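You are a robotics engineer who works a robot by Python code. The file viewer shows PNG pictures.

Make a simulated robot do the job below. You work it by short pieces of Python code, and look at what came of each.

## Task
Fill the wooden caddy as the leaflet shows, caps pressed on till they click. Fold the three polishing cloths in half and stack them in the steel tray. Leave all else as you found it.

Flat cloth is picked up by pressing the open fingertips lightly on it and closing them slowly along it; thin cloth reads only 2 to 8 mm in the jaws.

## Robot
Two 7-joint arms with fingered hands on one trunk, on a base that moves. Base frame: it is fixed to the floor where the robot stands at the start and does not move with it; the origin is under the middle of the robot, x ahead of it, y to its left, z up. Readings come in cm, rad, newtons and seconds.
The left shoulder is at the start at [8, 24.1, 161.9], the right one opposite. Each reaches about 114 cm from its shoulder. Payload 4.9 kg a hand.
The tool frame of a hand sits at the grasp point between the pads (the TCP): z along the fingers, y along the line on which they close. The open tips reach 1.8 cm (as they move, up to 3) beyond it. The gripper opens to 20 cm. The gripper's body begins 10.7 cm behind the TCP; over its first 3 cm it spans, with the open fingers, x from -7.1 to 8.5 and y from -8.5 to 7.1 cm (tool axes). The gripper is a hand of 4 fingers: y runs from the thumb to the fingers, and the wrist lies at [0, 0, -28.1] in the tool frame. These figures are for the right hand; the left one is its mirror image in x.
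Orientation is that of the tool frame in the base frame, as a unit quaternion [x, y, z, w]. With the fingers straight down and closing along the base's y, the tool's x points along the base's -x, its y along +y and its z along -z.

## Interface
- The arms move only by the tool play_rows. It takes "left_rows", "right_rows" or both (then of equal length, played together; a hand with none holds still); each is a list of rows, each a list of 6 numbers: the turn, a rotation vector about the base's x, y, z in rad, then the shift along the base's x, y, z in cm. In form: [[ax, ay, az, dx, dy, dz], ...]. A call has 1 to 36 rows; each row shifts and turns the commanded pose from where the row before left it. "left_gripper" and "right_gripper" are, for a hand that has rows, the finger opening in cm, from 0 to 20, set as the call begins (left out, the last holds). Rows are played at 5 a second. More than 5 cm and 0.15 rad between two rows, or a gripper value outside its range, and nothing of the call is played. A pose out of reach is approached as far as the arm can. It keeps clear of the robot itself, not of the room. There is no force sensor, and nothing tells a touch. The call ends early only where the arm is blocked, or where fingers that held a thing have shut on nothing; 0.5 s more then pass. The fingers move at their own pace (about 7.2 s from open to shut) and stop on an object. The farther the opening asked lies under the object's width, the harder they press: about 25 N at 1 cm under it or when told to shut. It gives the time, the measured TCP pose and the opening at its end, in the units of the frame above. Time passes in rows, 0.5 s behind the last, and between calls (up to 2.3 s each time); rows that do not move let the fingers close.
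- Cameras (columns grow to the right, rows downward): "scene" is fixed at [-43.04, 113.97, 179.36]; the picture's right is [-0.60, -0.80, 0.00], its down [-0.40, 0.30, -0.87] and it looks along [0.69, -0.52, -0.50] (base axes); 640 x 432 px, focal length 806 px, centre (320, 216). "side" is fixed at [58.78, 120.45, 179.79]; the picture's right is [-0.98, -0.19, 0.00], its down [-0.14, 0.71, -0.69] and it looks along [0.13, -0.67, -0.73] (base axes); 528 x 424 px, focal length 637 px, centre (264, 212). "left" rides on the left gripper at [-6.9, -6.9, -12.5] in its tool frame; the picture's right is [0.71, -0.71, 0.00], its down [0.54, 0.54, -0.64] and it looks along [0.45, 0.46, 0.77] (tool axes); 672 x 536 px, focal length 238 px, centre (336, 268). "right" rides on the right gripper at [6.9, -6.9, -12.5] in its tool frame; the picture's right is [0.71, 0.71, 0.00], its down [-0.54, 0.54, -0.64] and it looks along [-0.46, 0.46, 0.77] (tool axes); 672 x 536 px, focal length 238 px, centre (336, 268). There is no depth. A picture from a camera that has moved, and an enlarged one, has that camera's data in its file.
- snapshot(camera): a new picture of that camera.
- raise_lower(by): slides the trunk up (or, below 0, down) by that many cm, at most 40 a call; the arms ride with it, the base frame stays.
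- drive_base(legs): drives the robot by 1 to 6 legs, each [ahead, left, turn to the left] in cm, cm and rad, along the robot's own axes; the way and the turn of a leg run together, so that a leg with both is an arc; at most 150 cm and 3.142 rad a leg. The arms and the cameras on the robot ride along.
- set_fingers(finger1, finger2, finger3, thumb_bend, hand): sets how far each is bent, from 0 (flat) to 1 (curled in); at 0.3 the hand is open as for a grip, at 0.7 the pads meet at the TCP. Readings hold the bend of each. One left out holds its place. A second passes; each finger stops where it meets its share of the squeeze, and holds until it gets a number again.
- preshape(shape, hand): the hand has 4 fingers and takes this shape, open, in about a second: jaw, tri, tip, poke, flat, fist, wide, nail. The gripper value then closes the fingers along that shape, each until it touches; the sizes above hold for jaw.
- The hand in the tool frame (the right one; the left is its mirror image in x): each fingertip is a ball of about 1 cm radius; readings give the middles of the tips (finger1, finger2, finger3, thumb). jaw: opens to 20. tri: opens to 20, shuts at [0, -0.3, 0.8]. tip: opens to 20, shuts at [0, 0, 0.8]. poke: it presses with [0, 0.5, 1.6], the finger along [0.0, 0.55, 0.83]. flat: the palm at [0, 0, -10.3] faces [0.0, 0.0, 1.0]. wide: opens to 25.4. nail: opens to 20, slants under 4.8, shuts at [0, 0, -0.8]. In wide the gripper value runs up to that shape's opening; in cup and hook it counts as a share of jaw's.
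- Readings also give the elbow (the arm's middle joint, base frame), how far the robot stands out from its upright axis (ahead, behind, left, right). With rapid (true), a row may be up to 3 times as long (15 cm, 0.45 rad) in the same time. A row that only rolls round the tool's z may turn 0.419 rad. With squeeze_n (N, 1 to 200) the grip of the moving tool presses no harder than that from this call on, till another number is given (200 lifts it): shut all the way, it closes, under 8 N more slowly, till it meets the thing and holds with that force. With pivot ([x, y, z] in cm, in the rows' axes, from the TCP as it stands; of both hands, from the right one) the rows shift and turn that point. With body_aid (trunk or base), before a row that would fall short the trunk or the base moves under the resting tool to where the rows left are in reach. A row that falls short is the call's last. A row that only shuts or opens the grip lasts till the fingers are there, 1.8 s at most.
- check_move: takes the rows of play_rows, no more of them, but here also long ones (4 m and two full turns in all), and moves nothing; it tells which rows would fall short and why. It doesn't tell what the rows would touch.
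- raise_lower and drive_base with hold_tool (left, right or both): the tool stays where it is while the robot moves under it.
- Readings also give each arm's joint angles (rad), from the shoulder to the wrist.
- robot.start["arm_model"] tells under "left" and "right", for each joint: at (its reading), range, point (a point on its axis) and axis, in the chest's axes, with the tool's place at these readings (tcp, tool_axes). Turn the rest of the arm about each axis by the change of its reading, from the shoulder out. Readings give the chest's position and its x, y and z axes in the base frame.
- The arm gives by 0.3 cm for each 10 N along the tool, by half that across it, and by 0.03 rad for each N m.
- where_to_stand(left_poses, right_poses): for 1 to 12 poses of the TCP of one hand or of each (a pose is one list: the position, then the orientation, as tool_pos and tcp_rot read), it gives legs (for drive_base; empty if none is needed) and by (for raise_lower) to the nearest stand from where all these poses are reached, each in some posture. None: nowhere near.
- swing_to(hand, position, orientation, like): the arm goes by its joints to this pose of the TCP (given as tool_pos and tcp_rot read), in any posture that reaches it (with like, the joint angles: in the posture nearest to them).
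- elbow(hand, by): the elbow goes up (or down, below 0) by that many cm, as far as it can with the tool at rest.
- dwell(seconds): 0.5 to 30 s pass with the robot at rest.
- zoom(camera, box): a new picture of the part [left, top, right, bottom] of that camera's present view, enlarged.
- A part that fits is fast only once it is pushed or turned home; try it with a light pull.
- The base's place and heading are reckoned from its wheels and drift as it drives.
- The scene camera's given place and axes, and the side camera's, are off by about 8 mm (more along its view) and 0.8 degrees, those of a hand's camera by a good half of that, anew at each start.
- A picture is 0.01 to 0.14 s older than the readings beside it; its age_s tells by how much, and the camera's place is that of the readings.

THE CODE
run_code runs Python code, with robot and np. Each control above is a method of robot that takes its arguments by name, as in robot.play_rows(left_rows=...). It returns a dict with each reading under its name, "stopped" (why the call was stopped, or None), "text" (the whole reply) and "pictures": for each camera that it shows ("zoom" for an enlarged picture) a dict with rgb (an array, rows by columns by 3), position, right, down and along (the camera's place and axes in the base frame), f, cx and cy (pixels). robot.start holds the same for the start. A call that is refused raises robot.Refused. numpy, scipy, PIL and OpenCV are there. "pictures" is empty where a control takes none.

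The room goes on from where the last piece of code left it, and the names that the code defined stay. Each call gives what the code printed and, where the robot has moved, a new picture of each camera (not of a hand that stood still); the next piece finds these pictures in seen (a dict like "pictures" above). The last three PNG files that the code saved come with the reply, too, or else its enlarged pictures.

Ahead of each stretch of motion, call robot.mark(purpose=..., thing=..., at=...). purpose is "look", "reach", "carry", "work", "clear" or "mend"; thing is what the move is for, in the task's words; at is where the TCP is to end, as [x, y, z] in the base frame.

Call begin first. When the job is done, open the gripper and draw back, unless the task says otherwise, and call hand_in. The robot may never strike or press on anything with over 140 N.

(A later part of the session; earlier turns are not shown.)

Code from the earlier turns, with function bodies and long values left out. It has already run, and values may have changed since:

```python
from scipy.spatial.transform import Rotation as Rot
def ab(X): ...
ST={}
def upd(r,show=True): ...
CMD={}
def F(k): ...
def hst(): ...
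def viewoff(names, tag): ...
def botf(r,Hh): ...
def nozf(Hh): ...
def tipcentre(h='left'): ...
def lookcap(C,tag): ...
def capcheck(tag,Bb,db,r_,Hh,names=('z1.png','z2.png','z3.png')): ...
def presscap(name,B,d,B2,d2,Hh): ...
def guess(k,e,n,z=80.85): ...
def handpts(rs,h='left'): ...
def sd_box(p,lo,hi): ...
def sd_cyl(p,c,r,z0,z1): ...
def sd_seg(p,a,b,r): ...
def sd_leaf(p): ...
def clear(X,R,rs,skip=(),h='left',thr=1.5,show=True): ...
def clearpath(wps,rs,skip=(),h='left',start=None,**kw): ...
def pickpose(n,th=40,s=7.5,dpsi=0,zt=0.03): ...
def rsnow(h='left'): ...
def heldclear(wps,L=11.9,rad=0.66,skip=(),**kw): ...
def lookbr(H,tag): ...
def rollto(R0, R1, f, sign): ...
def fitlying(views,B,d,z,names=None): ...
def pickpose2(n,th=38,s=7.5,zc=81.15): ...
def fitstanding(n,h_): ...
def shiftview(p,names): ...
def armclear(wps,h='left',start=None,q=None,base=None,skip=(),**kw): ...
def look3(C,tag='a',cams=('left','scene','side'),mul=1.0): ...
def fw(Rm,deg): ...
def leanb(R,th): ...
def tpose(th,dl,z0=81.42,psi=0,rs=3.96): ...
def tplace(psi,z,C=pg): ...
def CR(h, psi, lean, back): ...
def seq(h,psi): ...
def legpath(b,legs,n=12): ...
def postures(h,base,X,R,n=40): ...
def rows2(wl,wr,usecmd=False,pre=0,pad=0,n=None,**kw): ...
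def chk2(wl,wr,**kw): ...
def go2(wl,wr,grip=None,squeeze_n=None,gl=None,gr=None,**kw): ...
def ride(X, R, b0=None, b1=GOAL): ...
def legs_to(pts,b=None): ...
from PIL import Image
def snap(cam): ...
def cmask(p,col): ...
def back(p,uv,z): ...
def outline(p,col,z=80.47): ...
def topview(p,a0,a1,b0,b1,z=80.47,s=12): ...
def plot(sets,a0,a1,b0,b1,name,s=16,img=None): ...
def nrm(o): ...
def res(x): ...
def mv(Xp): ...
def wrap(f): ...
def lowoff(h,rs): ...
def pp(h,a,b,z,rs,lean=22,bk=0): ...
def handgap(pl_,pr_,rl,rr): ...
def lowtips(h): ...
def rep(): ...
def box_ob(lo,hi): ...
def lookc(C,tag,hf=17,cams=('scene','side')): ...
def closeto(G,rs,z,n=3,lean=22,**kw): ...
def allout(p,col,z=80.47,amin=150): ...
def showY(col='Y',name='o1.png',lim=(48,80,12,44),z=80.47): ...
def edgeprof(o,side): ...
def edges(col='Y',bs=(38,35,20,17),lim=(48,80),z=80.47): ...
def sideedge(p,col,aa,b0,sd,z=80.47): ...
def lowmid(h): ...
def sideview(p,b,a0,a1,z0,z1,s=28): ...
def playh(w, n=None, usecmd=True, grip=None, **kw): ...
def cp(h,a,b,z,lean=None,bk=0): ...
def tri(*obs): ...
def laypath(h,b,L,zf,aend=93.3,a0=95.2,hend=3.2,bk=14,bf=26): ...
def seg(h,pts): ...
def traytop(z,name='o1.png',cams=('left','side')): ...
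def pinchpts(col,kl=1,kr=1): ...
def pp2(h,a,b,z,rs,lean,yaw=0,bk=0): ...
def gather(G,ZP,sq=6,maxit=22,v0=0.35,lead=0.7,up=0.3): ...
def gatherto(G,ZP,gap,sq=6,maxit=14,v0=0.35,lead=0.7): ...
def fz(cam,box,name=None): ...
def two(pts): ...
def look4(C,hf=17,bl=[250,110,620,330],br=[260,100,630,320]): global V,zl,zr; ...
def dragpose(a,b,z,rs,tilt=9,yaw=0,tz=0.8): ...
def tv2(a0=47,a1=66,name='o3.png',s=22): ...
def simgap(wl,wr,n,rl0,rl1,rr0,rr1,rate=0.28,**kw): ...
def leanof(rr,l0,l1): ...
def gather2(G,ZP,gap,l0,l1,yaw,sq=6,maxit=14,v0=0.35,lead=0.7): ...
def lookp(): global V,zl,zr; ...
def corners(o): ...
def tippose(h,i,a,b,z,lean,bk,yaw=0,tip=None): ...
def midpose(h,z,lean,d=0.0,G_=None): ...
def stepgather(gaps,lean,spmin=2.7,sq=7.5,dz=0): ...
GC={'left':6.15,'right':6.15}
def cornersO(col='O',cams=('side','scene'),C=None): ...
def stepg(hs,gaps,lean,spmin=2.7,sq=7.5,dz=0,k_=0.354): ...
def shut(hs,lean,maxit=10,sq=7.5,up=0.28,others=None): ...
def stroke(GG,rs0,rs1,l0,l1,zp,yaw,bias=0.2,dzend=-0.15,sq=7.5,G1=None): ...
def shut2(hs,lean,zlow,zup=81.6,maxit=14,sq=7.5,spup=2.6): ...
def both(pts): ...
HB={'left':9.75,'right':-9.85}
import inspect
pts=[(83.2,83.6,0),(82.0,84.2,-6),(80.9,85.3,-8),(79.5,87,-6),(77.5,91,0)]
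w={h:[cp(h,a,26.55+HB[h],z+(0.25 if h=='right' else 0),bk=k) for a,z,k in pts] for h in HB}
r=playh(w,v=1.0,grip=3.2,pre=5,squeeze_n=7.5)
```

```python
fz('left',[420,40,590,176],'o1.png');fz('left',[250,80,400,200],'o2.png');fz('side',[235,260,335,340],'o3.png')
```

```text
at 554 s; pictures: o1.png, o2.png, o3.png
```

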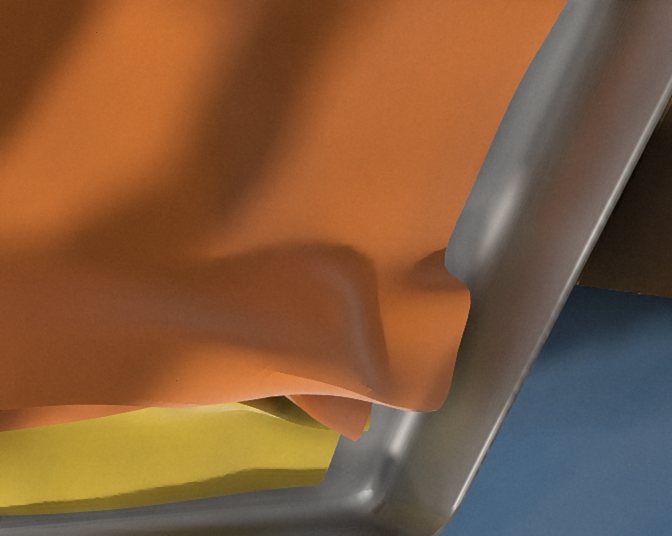

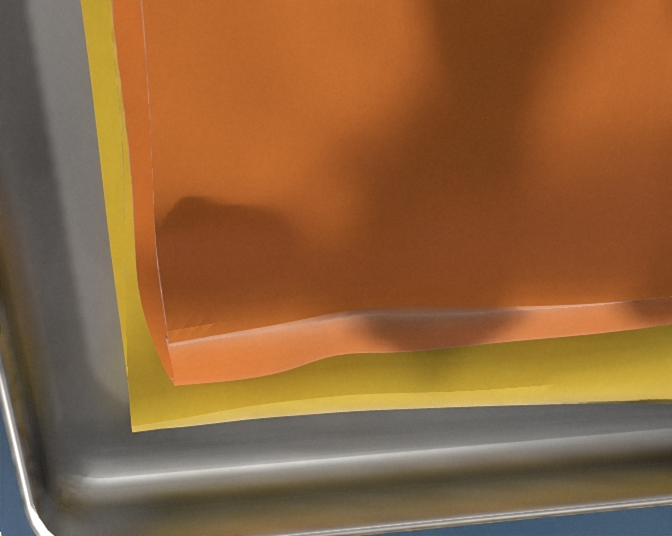

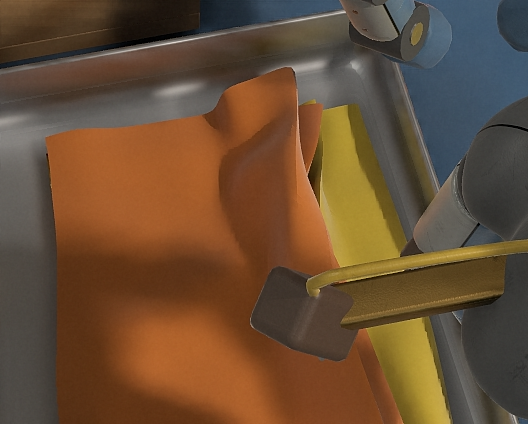

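```python
fz('scene',[110,290,270,398],'o1.png');fz('right',[260,190,400,300],'o2.png');fz('side',[245,340,345,420],'o3.png')
```

```text
at 554 s; pictures: o1.png, o2.png, o3.png
```

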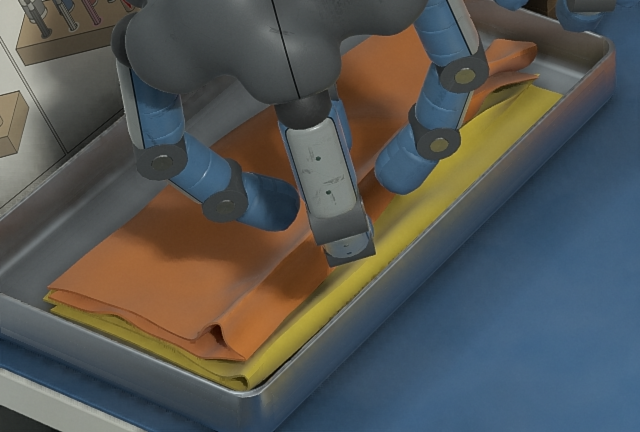

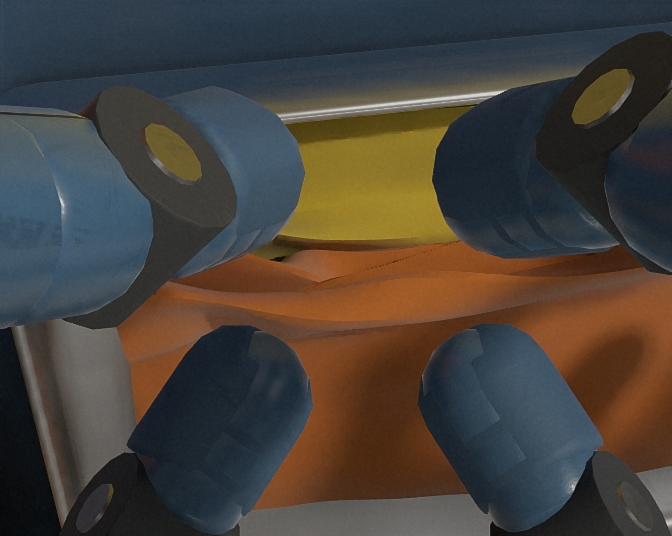

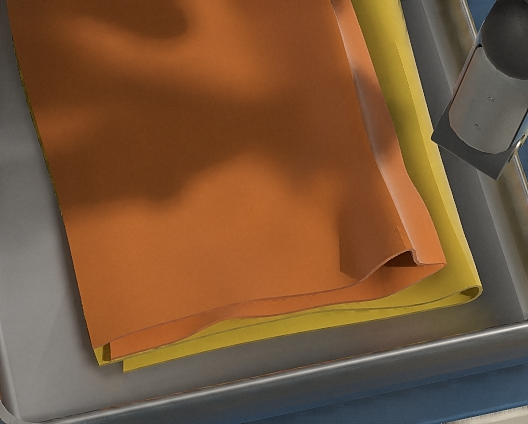

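```python
pl=fz('left',[420,40,590,176]);ps=fz('side',[235,260,335,340])
print('R top fold corner');tri((pl,440,408),(ps,293,68))
print('R low pleat corner');tri((pl,358,440),(ps,322,103))
print('R notch');tri((pl,446,262),(ps,206,114))
print('R upper bump');tri((pl,470,292),(ps,226,90))
print('yellow fold corner');tri((pl,325,485),(ps,358,105))
pl=fz('left',[250,80,400,200]);ps=fz('side',[245,340,345,420])
print('L ridge');tri((pl,168,342),(ps,412,251))
print('L low corner');tri((pl,175,384),(ps,444,265))
print('yellow corner');tri((pl,133,431),(ps,481,291))
```

```text
R top fold corner
[82.24 13.71 83.12] res [0.06, 0.06]
R low pleat corner
[81.32 14.69 82.03] res [0.02, 0.02]
R notch
[85.39 13.91 81.62] res [0.08, 0.08]
R upper bump
[84.72 13.68 82.48] res [0.05, 0.05]
yellow fold corner
[80.01 14.75 81.62] res [0.05, 0.05]
L ridge
[82.74 38.35 83.42] res [0.0, 0.0]
L low corner
[81.57 38.28 81.91] res [0.01, 0.01]
yellow corner
[80.62 39.27 81.66] res [0.02, 0.02]
at 554 s; pictures: 1572_zoom.png, 1573_zoom.png, 1574_zoom.png
```

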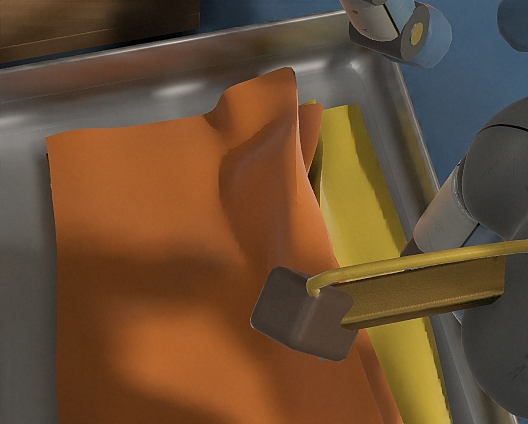

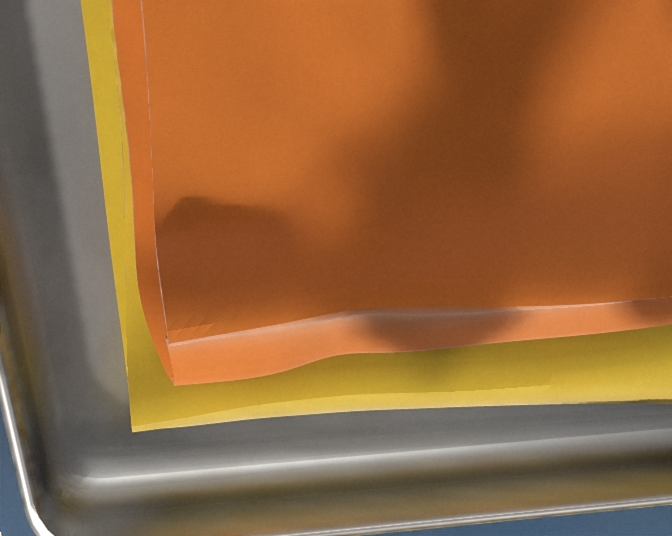

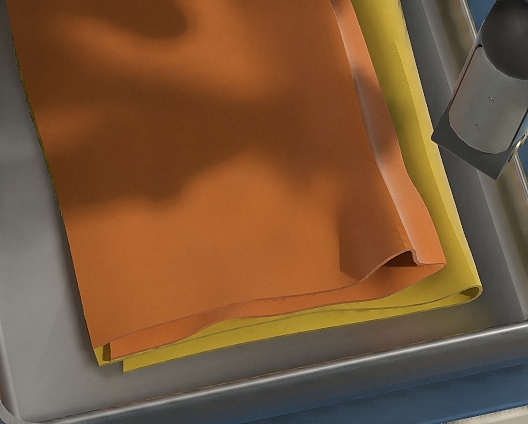

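```python
GP=pinchpts('P',1,1);print(GP)
for sh in (0,4,6,8,10,12):
    for rs in (7.7,4,1.5):
        X,R=pp2('right',GP['right'][0],GP['right'][1]+sh,81.1,rs,13)
        print(sh,rs,clear(X,R,[rs]*4,('table',),'right',4.0,False))
for rl,rr in[(7.7,7.7),(2.7,7.7),(1.2,7.7),(5,5),(6,6),(6.5,6.5)]:
    print(rl,rr,handgap(pp2('left',GP['left'][0],GP['left'][1],81.0,rl,13),pp2('right',GP['right'][0],GP['right'][1],81.1,rr,13),rl,rr))
```

```text
left [[64.18, -17.93, -17.76, -18.11], [64.18, -17.95, -17.79, -18.12]]
right [[63.55, -39.29, -39.02, -39.57], [63.48, -39.32, -39.05, -39.64]]
{'left': (np.float64(64.18), np.float64(-17.95), np.float64(-0.3342262574487904)), 'right': (np.float64(63.52), np.float64(-39.32), np.float64(-0.5683667532743328))}
0 7.7 {'chest': (1.13, 3)}
0 4 {'chest': (-0.01, 3), 'box': (2.37, 4)}
0 1.5 {'chest': (-1.23, 2), 'box': (0.7, 4)}
4 7.7 {}
4 4 {'chest': (3.76, 3)}
4 1.5 {'chest': (2.73, 2)}
6 7.7 {}
6 4 {}
6 1.5 {}
8 7.7 {}
8 4 {}
8 1.5 {}
10 7.7 {}
10 4 {}
10 1.5 {}
12 7.7 {}
12 4 {}
12 1.5 {}
7.7 7.7 -1.6334415975568866
2.7 7.7 2.640330532153688
1.2 7.7 4.135789765234052
5 5 2.908440947240532
6 6 1.1215390131284184
6.5 6.5 0.39977659161455015
at 554 s; pictures: none, as the robot has not moved
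```

```python
print(ST['left_joint angles'],ST['right_joint angles'],[k for k in ST.keys()])
print(ab(np.array(ST['chest_position'])) if 'chest_position' in ST else None)
wl=[pp2('left',70,15,93,7.7,13),pp2('left',64.2,-14,87,7.7,13),pp2('left',64.18,-17.95,81.0,7.7,13)]
wr=[pp2('right',70,-10,101,7.7,13),pp2('right',64,-36,104,7.7,13)]
armclear(wl,'left');armclear(wr,'right')
chk2(wl,wr,v=4)
```

```text
[-0.611, 1.213, 1.857, 1.316, -1.124, -1.388, 1.457] [0.316, 0.904, -1.381, 1.225, 1.019, -1.323, 0.106] ['stopped', 'time', 'left_tool_pos', 'left_tcp_rot', 'left_finger_gap', 'left_shape', 'left_bend', 'left_fingertips', 'left_joint angles', 'left_elbow', 'right_tool_pos', 'right_tcp_rot', 'right_finger_gap', 'right_shape', 'right_bend', 'right_fingertips', 'right_joint angles', 'right_elbow', 'trunk travel left (down, up)', 'robot x, y, heading', 'stands out', 'chest position', 'chest axes', "left joints allow a turn about the tool's z of", "right joints allow a turn about the tool's z of", 'stopped in row 4 (right hand)', 'stopped in row 2 (right hand)', 'stopped in row 9 (right hand)', 'stopped in row 6 (right hand)']
None
21 rows; min [-1.28  1.13  1.86  0.6  -1.33 -1.38  1.49] max [-0.62  1.32  2.01  1.51 -1.11 -0.95  2.63] end [-1.13  1.13  1.92  0.6  -1.33 -0.95  2.63] err 0.00 elbow [ 30.3   14.46 131.84] forearm {}
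18 rows; min [ 0.33  0.88 -1.53  1.22  1.02 -1.67 -0.36] max [ 1.43  0.99 -1.38  1.87  1.23 -1.33  0.1 ] end [ 1.43  0.99 -1.52  1.84  1.23 -1.67 -0.36] err 0.00 elbow [ 42.46 -35.49 127.6 ] forearm {}
19 rows: every row is in reach
left fingertips at the last pose, as now bent (base frame): [[69.1, 6.6, 81.8], [65.7, 5.2, 81.8], [67.2, 1.9, 82.5], [70.5, 3.3, 82.6]]
right fingertips at the last pose, as now bent (base frame): [[68.5, -1.8, 105.5], [71.9, -0.3, 105.6], [73.3, -3.6, 104.8], [70.0, -5.1, 104.8]]
at 554 s; pictures: scene, side
```

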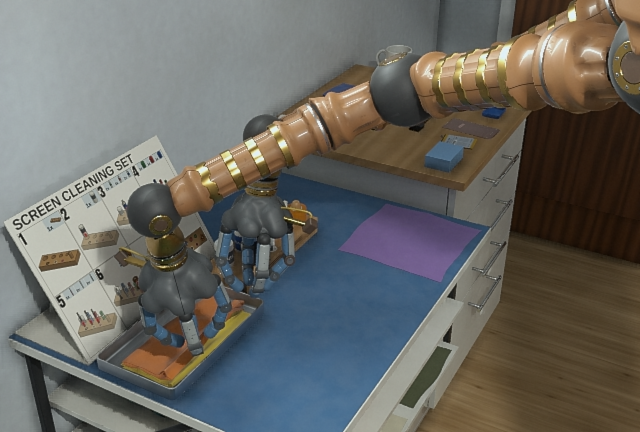

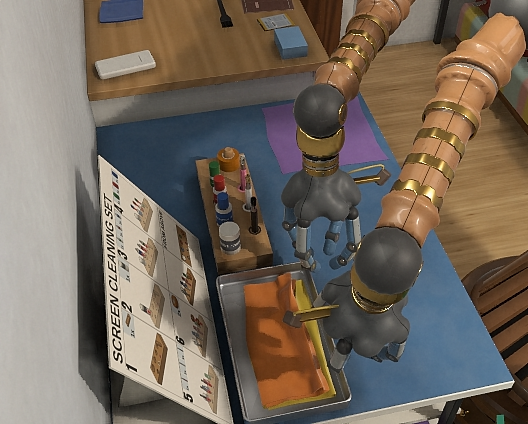

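```python
YW=np.radians(-2.5)
wl=[pp2('left',70,20,92,7.7,13),pp2('left',64.5,-12,87.5,7.7,13,YW),pp2('left',64.18,-17.95,84.0,7.7,13,YW)]
wr=[pp2('right',69,-8,95,7.7,13),pp2('right',64.0,-34,96,7.7,13),pp2('right',63.5,-41,96,7.7,13)]
simgap(wl,wr,22,2.6,7.7,2.6,7.7,blend=4)
print(handgap(pp2('left',64.18,-17.95,81.0,7.7,13,YW),wr[-1],7.7,7.7))
chk2(wl,wr,v=3,blend=4)
```

```text
gaps [7.6, 7.1, 6.5, 6.0, 5.4, 4.9, 4.5, 4.2, 3.7, 3.1, 2.7, 2.4, 2.1, 2.0, 1.6, 1.2, 0.8, 0.4, 0.6, 1.5, 2.3, 2.6] {}
3.6912606293568455
23 rows: every row is in reach
left fingertips at the last pose, as now bent (base frame): [[69.0, 6.5, 84.8], [65.6, 5.2, 84.8], [66.9, 1.8, 85.6], [70.3, 3.1, 85.7]]
right fingertips at the last pose, as now bent (base frame): [[70.1, -6.5, 97.6], [73.5, -5.1, 97.7], [74.9, -8.3, 96.8], [71.5, -9.8, 96.8]]
at 554 s; pictures: scene, side
```

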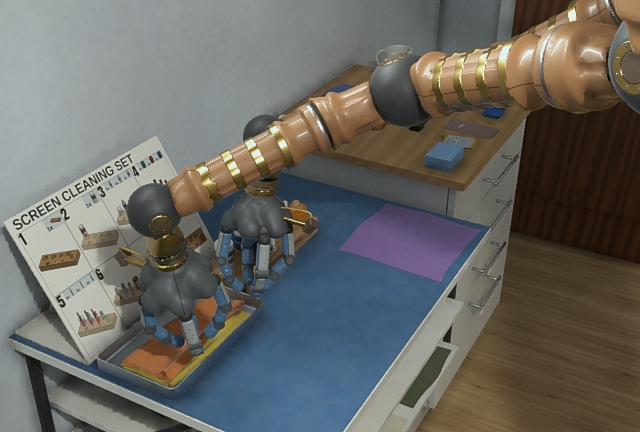

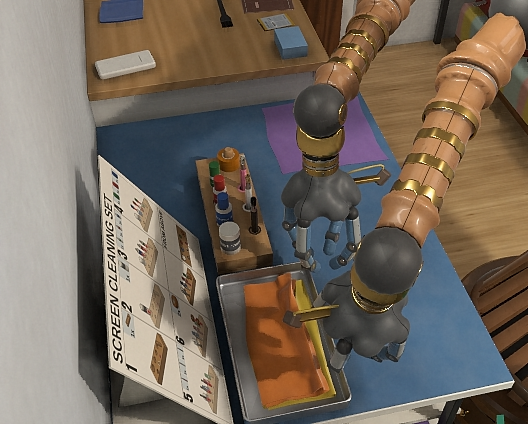

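```python
wr=[pp2('right',69,-8,95,5,13),pp2('right',64.0,-34,96,5,13),pp2('right',63.5,-42.5,96,5,13)]
simgap(wl,wr,22,2.6,7.7,2.6,5,blend=4)
robot.mark(purpose='reach',thing='purple polishing cloth',at=list(map(float,wl[-1][0])))
r=playh({'left':wl,'right':wr},n=22,blend=4,grip={'left':13.4,'right':8.0});print(r['stopped']);rep()
pl=snap('left');prr=snap('right')
Image.fromarray(np.concatenate([plot([],48,80,-44,-10,None,s=18,img=topview(p_,48,80,-44,-10,z=80.47,s=18)) for p_ in(pl,prr)],1)).save('o1.png')
```

```text
gaps [7.6, 7.3, 6.9, 6.6, 6.2, 5.8, 5.5, 5.3, 5.2, 5.0, 4.8, 4.7, 4.6, 4.6, 4.6, 4.6, 4.6, 4.7, 5.1, 5.7, 6.3, 6.6] {}
None
left gap 13.41 rs [7.61 7.74 7.61 7.56] low [[58.82, -17.66, 84.1], [69.69, -18.34, 84.14]] up [[58.33, -28.22, 86.42], [69.09, -28.75, 86.44]] err [ 0.06 -0.02  0.1 ]
right gap 7.83 rs [4.84 5.01 5.06 4.9 ] low [[60.0, -42.4, 95.85], [67.06, -42.57, 95.96]] up [[60.11, -35.68, 97.41], [67.0, -35.59, 97.51]] err [-0.01 -0.01 -0.13]
at 560 s; pictures: scene, right, left, side, o1.png
```

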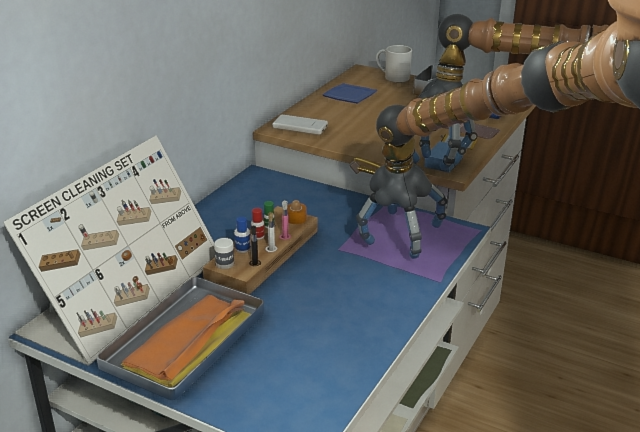

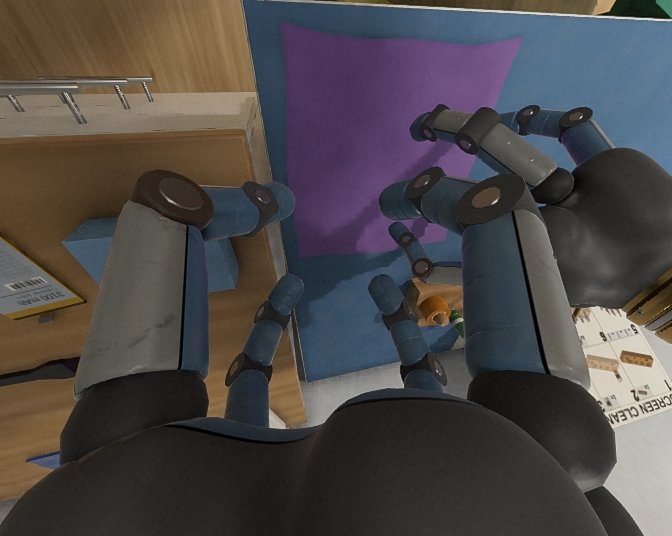

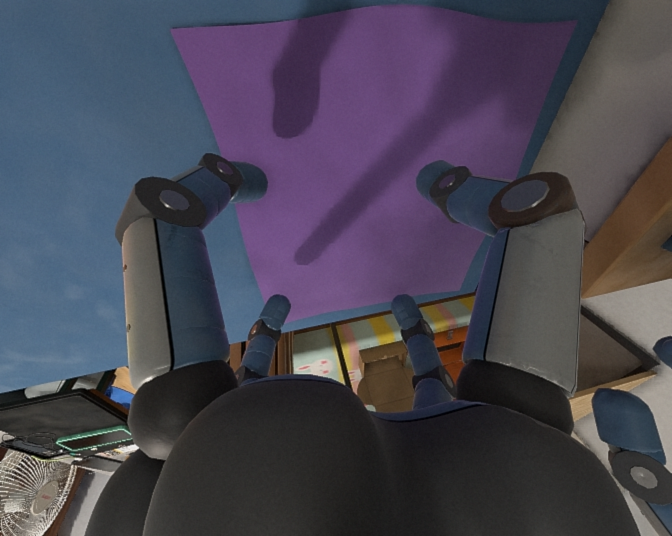

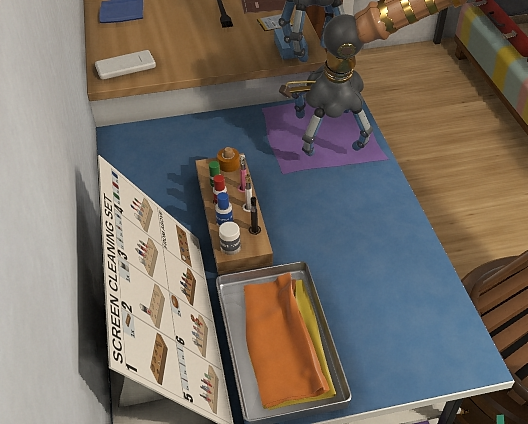

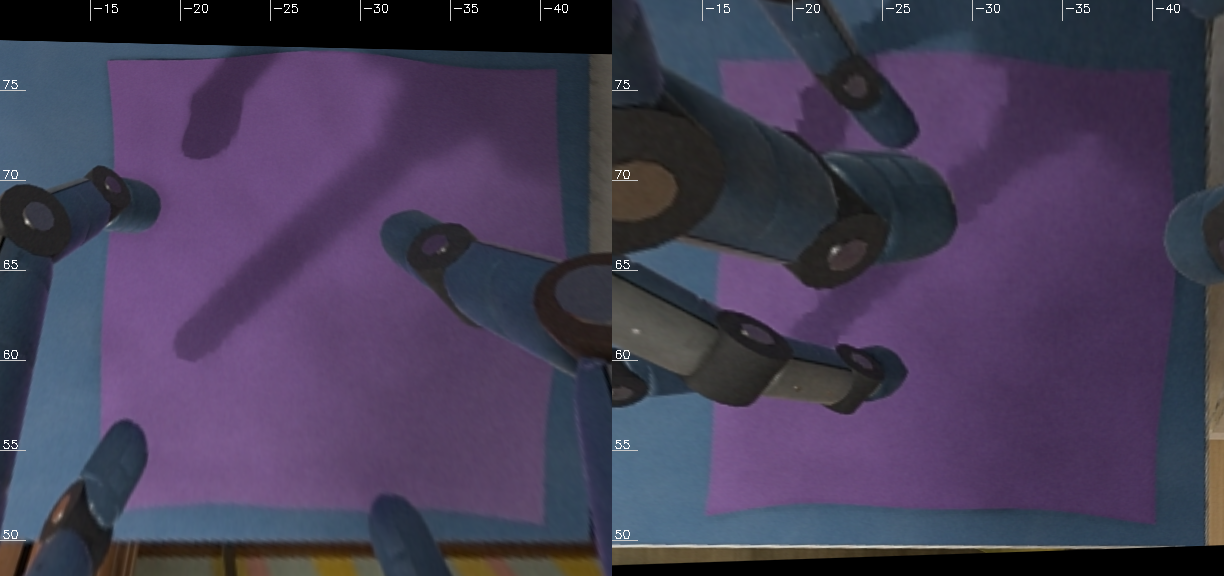

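```python
e=edges('P',bs=(-17,-18,-19,-38,-39,-40))
print(sideedge(pl,'P',(58.8,61,64,66,72,74),-16,1).round(2), sideedge(prr,'P',(53,55,57,64),-15.7,1).round(2))
print(sideedge(prr,'P',(53,55,58,61,63,71,74),-41,-1).round(2))
```

```text
far  [76.67 76.68 76.69 76.15 76.16 76.17]  near [51.61 51.75 51.87 51.14 50.99 50.87]  len [25.07 24.94 24.82 25.01 25.17 25.3 ]  mid [64.14 64.21 64.28 63.64 63.57 63.52]
[-15.6  -15.6  -15.77 -15.96 -16.32 -16.2 ] [-15.38 -15.51 -15.6  -15.82]
[-40.17 -40.27 -40.57 -40.97 -41.22 -41.05 -40.99]
at 560 s; pictures: none, as the robot has not moved
```

```python
wl=[pp2('left',64.16,-17.8,81.7,7.65,13,YW),pp2('left',64.16,-17.8,81.05,7.65,13,YW)]
robot.mark(purpose='reach',thing='purple polishing cloth',at=list(map(float,wl[-1][0])))
r=playh({'left':wl},n=5);print(r['stopped']);rep()
```

```text
None
left gap 13.38 rs [7.61 7.56 7.61 7.76] low [[58.88, -17.58, 81.51], [69.68, -18.13, 81.49]] up [[58.29, -28.0, 83.64], [69.23, -28.66, 83.74]] err [0.05 0.   0.34]
right gap 7.83 rs [4.84 5.01 5.06 4.9 ] low [[59.96, -42.38, 95.88], [67.02, -42.55, 95.99]] up [[60.06, -35.66, 97.44], [66.96, -35.57, 97.54]] err [-0.06  0.01 -0.1 ]
at 561 s; pictures: scene, left, side
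```

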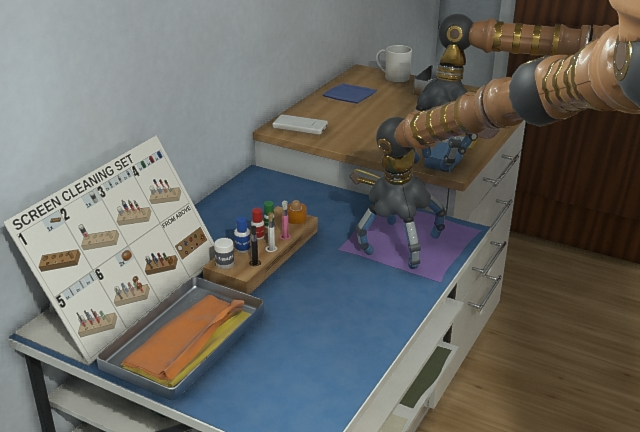

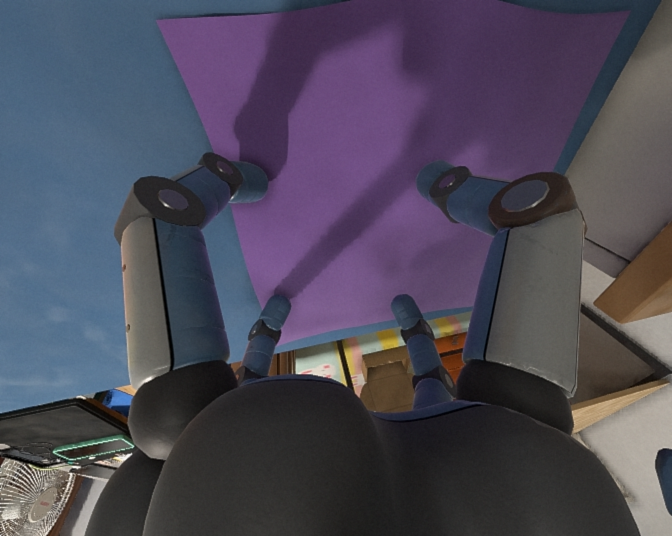

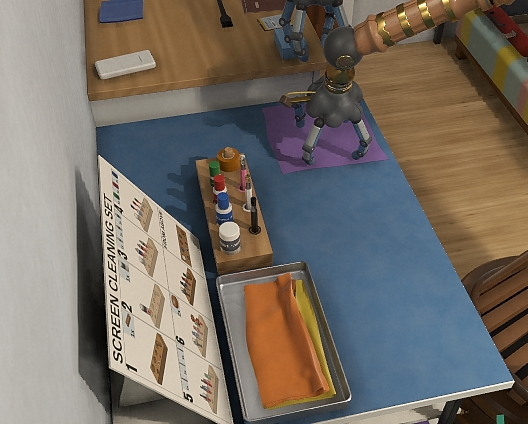

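```python
Y1=np.radians(-1.0)
wl=[pp2('left',65.2,-5.8,81.05,7.65,13,Y1)]
wr=[pp2('right',64.2,-36.5,94,7.7,13),pp2('right',65.0,-31.0,86.5,7.7,13)]
simgap(wl,wr,13,7.7,7.7,5,7.7)
robot.mark(purpose='work',thing='purple polishing cloth',at=list(map(float,wl[-1][0])))
r=playh({'left':wl,'right':wr},n=13,grip={'left':13.4,'right':13.4});print(r['stopped']);rep()
def tv3(a0=48,a1=80,b0=-32,b1=0,name='o1.png',s=18):
    global pl,prr
    pl=snap('left');prr=snap('right')
    Image.fromarray(np.concatenate([plot([],a0,a1,b0,b1,None,s=s,img=topview(p_,a0,a1,b0,b1,z=80.47,s=s)) for p_ in(pl,prr)],1)).save(name)
tv3()
```

```text
gaps [8.0, 7.5, 6.9, 6.2, 5.5, 4.8, 4.1, 3.2, 2.4, 1.9, 1.8, 1.9, 1.9] {}
None
left gap 13.45 rs [7.63 7.62 7.61 7.76] low [[59.81, -5.9, 81.56], [70.7, -6.23, 81.48]] up [[59.53, -16.37, 83.69], [70.49, -16.74, 83.84]] err [-0.01 -0.22  0.39]
right gap 13.49 rs [7.7  7.77 7.66 7.67] low [[59.57, -30.98, 86.28], [70.42, -31.0, 86.34]] up [[59.58, -20.4, 88.77], [70.47, -20.37, 88.89]] err [ 0.01 -0.05 -0.1 ]
at 564 s; pictures: scene, right, left, side, o1.png
```

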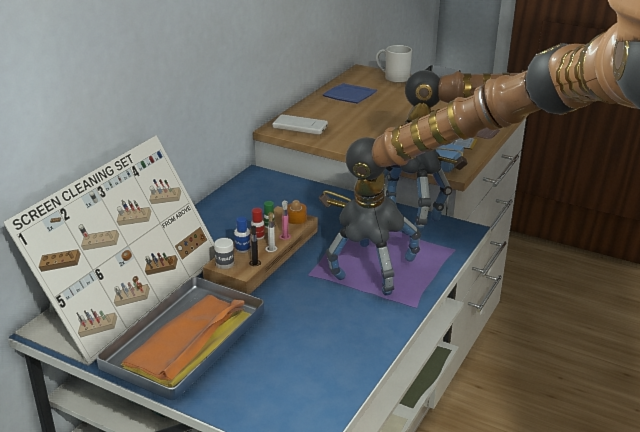

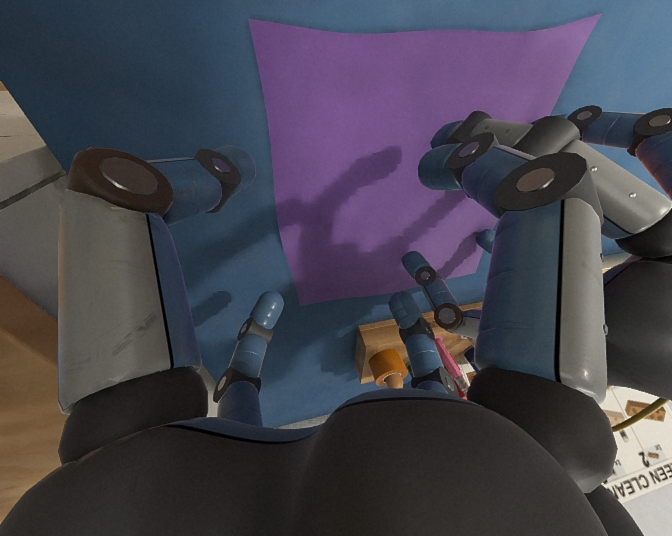

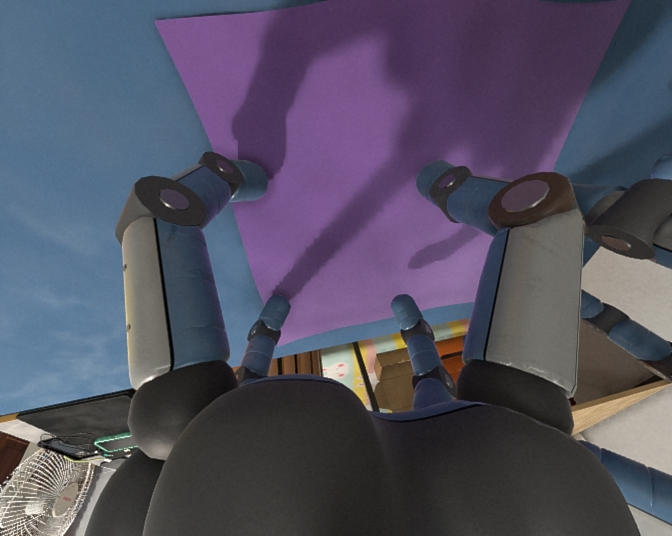

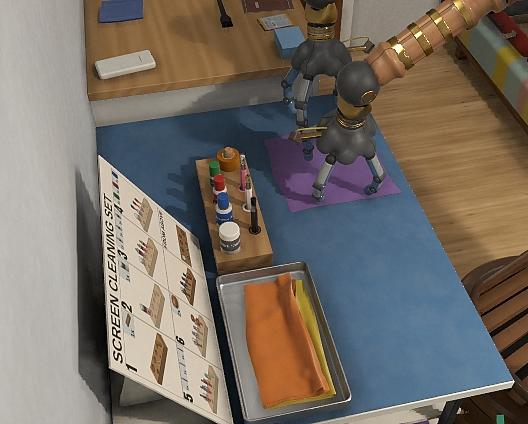

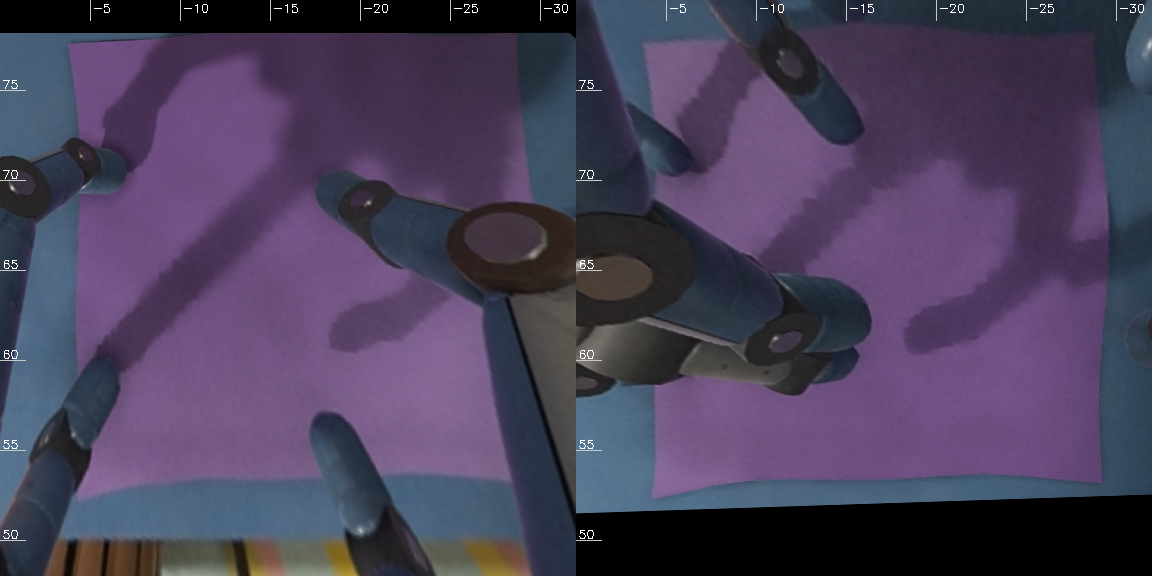

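```python
e0=edges('P',bs=(-5,-6,-7,-26,-27.3,-28))
G={'left':(65.2,-5.9),'right':(65.6,-27.3)};YAW={'left':Y1,'right':0.0};ZP={'left':81.0,'right':81.1}
robot.mark(purpose='work',thing='purple polishing cloth',at=list(map(float,pp2('left',65.2,-5.7,81.0,4.6,13,Y1)[0])))
stroke({'left':G['left']},{'left':7.65},4.6,13,13,ZP,YAW,bias=0.2,dzend=-0.05)
e1=edges('P',bs=(-5,-6,-7,-26,-27.3,-28));tv3()
```

```text
far  [77.67 77.73 77.78 78.11 78.15 78.11]  near [52.43 52.64 52.86 53.44 53.29 53.23]  len [25.24 25.09 24.92 24.67 24.86 24.88]  mid [65.05 65.18 65.32 65.77 65.72 65.67]
None
left gap 7.26 rs [4.38 4.26 4.58 4.58] low [[62.13, -6.12, 81.5], [68.38, -6.24, 81.52]] up [[61.76, -12.15, 82.75], [68.33, -12.29, 82.75]] err [-0.03 -0.25  0.37]
right gap 13.49 rs [7.7  7.77 7.66 7.67] low [[59.6, -30.98, 86.24], [70.46, -31.0, 86.32]] up [[59.61, -20.4, 88.75], [70.5, -20.37, 88.89]] err [ 0.04 -0.05 -0.12]
far  [75.77 75.92 76.16 78.09 77.99 78.32]  near [54.94 54.99 55.03 53.51 53.28 53.18]  len [20.84 20.93 21.13 24.58 24.71 25.14]  mid [65.35 65.45 65.59 65.8  65.64 65.75]
at 567 s; pictures: scene, left, side, o1.png
```

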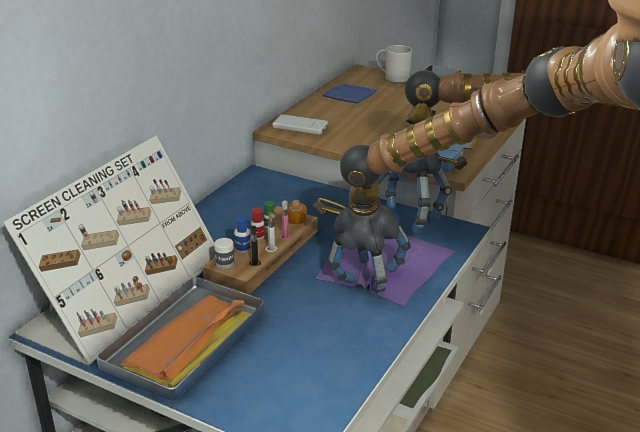

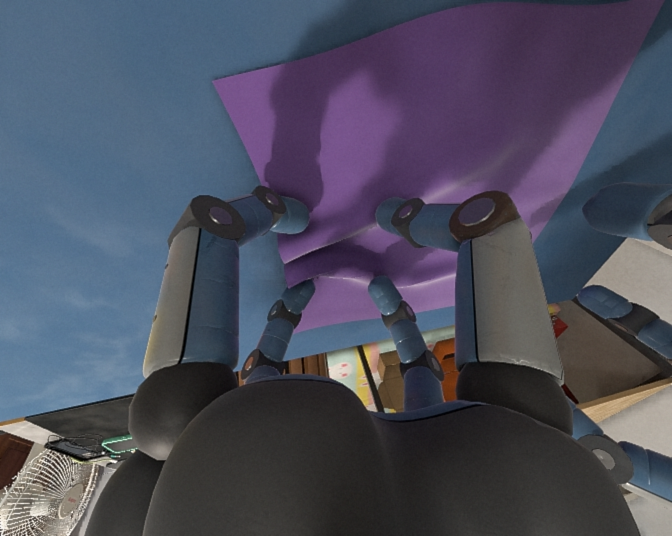

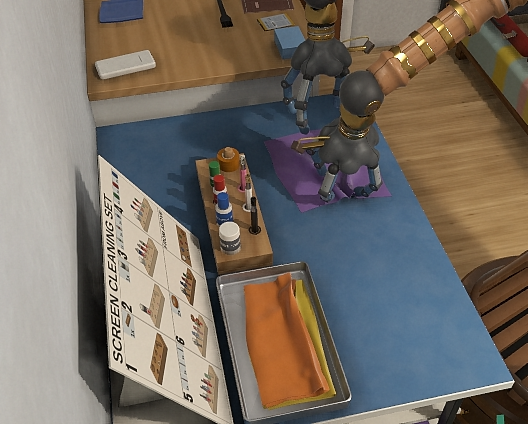

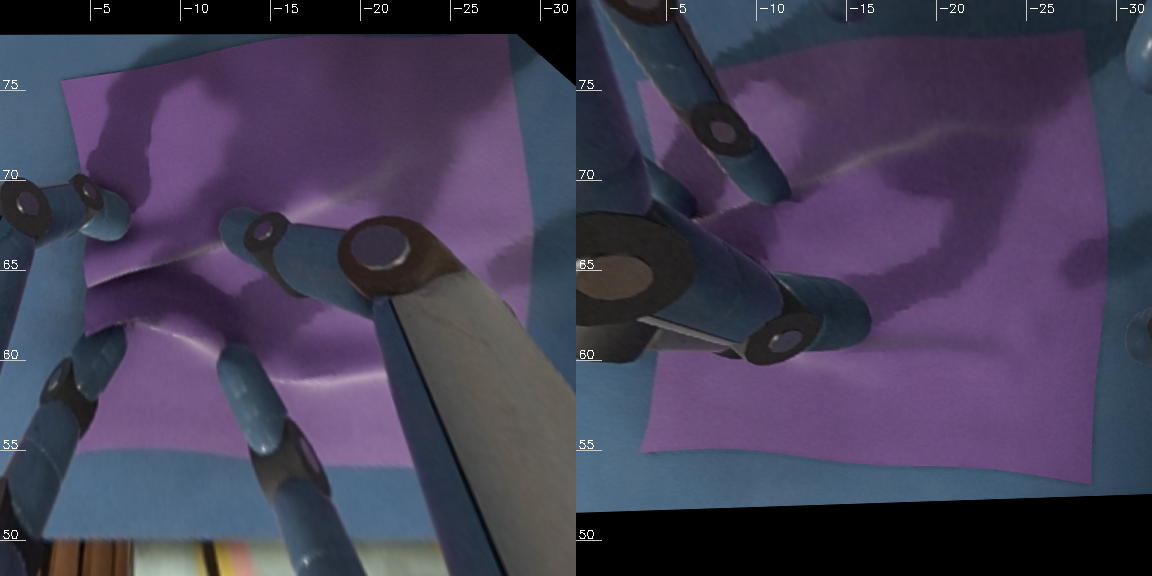

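```python
fz('left',[230,170,420,320],'o1.png');fz('side',[290,150,390,230],'o2.png');fz('scene',[310,230,430,311],'o3.png')
```

```text
at 567 s; pictures: o1.png, o2.png, o3.png
```

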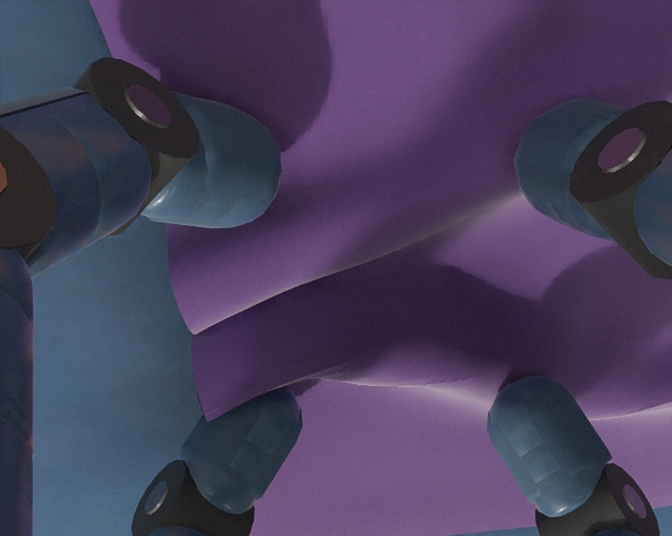

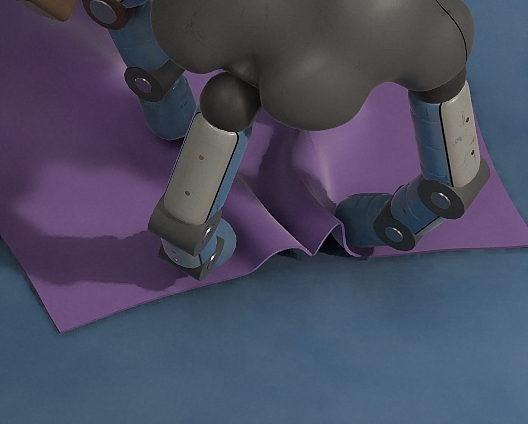

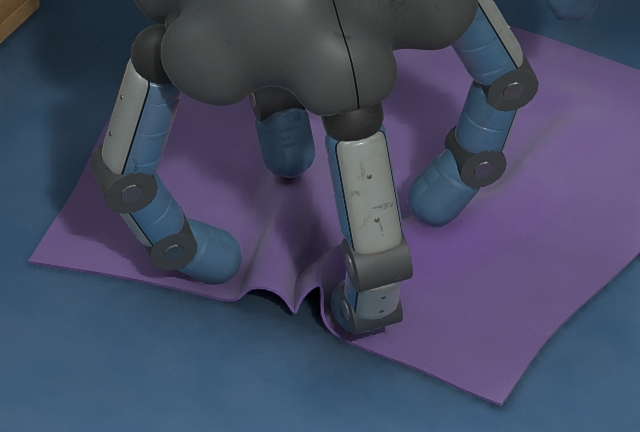

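```python
def stroke2(h,g0,g1,rs0,rs1,zp0,zp1,yaw,lean=13,sq=7.5,yaw1=None):
    sg=np.sign(rs1-rs0);n=int(np.ceil(abs(rs1-rs0)/0.278));X,R=CMD[h];rows=[];g0=np.array(g0,float);g1=np.array(g1,float)
    for k in range(n):
        rs=rs0+sg*min(0.278*(k+1.6),abs(rs1-rs0));f=(rs-rs0)/(rs1-rs0);g=g0+(g1-g0)*f
        X2,R2=pp2(h,g[0],g[1],zp0+(zp1-zp0)*f,rs,lean,yaw if yaw1 is None else yaw+(yaw1-yaw)*f)
        rows.append(list(map(float,np.concatenate([Rot.from_matrix(R2@R.T).as_rotvec(),X2-X]))));X,R=X2,R2
    CMD[h]=(X,R);GC[h]=2*rs1-2
    r=upd(robot.play_rows(**{h+'_rows':rows,h+'_gripper':2*rs1-2},squeeze_n=sq));print(r['stopped']);rep()
robot.mark(purpose='mend',thing='purple polishing cloth',at=list(map(float,pp2('left',66.2,-5.75,81.0,5.95,13,Y1)[0])))
stroke2('left',(65.2,-5.7),(66.2,-5.75),4.6,5.95,80.95,81.0,Y1)
fz('left',[230,170,420,320],'o1.png');fz('side',[290,150,390,230],'o2.png');fz('scene',[310,230,430,311],'o3.png')
```

```text
None
left gap 10.3 rs [6.43 6.51 5.87 5.87] low [[61.74, -4.96, 81.39], [70.66, -5.16, 81.43]] up [[61.93, -13.62, 83.32], [70.28, -13.7, 83.37]] err [0.02 0.21 0.52]
right gap 13.49 rs [7.7  7.77 7.66 7.67] low [[59.59, -30.9, 86.26], [70.45, -30.92, 86.34]] up [[59.61, -20.32, 88.77], [70.5, -20.29, 88.91]] err [ 0.03  0.03 -0.1 ]
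at 568 s; pictures: scene, left, side, o1.png, o2.png, o3.png
```

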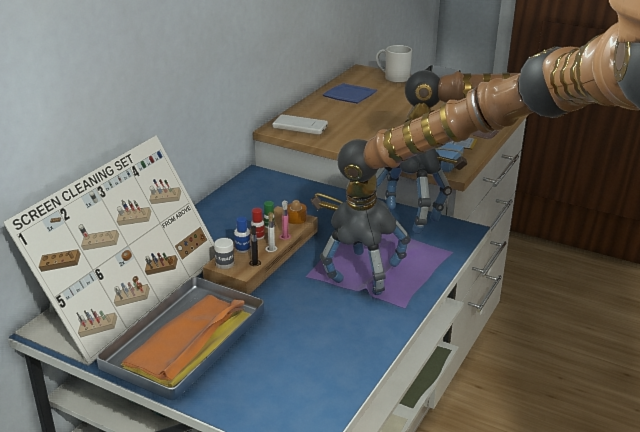

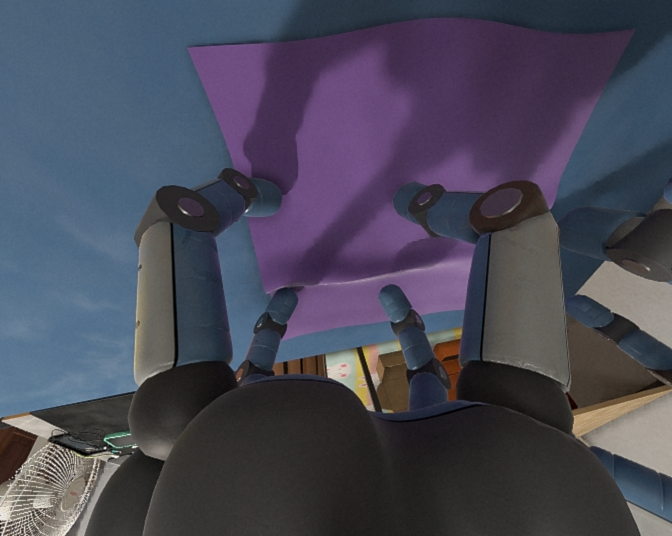

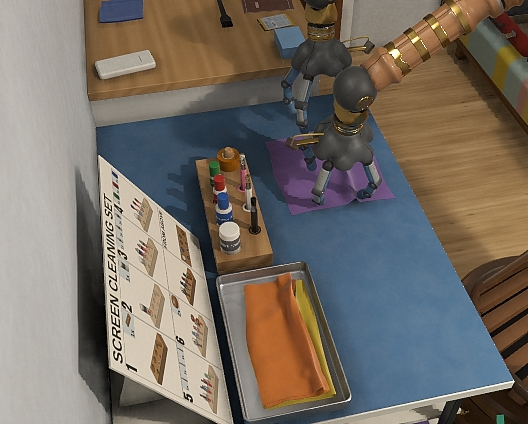

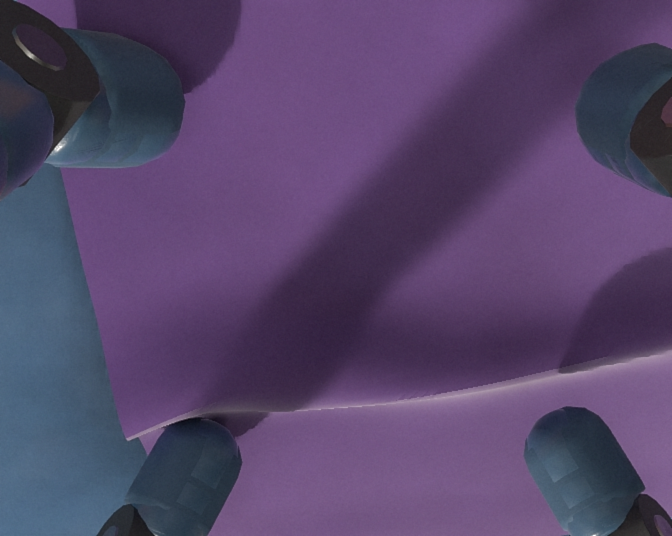

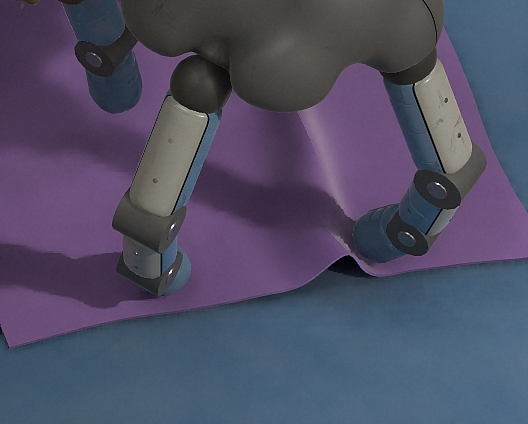

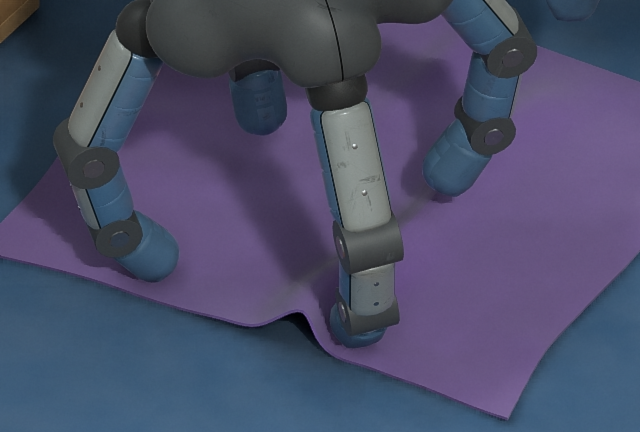

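```python
robot.mark(purpose='work',thing='purple polishing cloth',at=list(map(float,pp2('left',67.2,-4.9,81.0,3.7,13,Y1)[0])))
stroke2('left',(66.2,-5.6),(67.2,-4.9),5.95,3.7,81.05,81.0,Y1)
fz('left',[230,170,420,320],'o1.png');fz('side',[290,150,390,230],'o2.png');fz('scene',[310,230,430,311],'o3.png')
```

```text
None
left gap 5.32 rs [3.36 3.4  3.61 3.73] low [[64.73, -5.21, 81.49], [69.63, -5.29, 81.42]] up [[64.57, -9.98, 82.43], [69.74, -10.2, 82.47]] err [ 0.02 -0.1   0.31]
right gap 13.49 rs [7.7  7.77 7.66 7.67] low [[59.6, -30.97, 86.25], [70.45, -30.99, 86.33]] up [[59.61, -20.39, 88.76], [70.5, -20.36, 88.9]] err [ 0.03 -0.04 -0.11]
at 571 s; pictures: scene, left, side, o1.png, o2.png, o3.png
```

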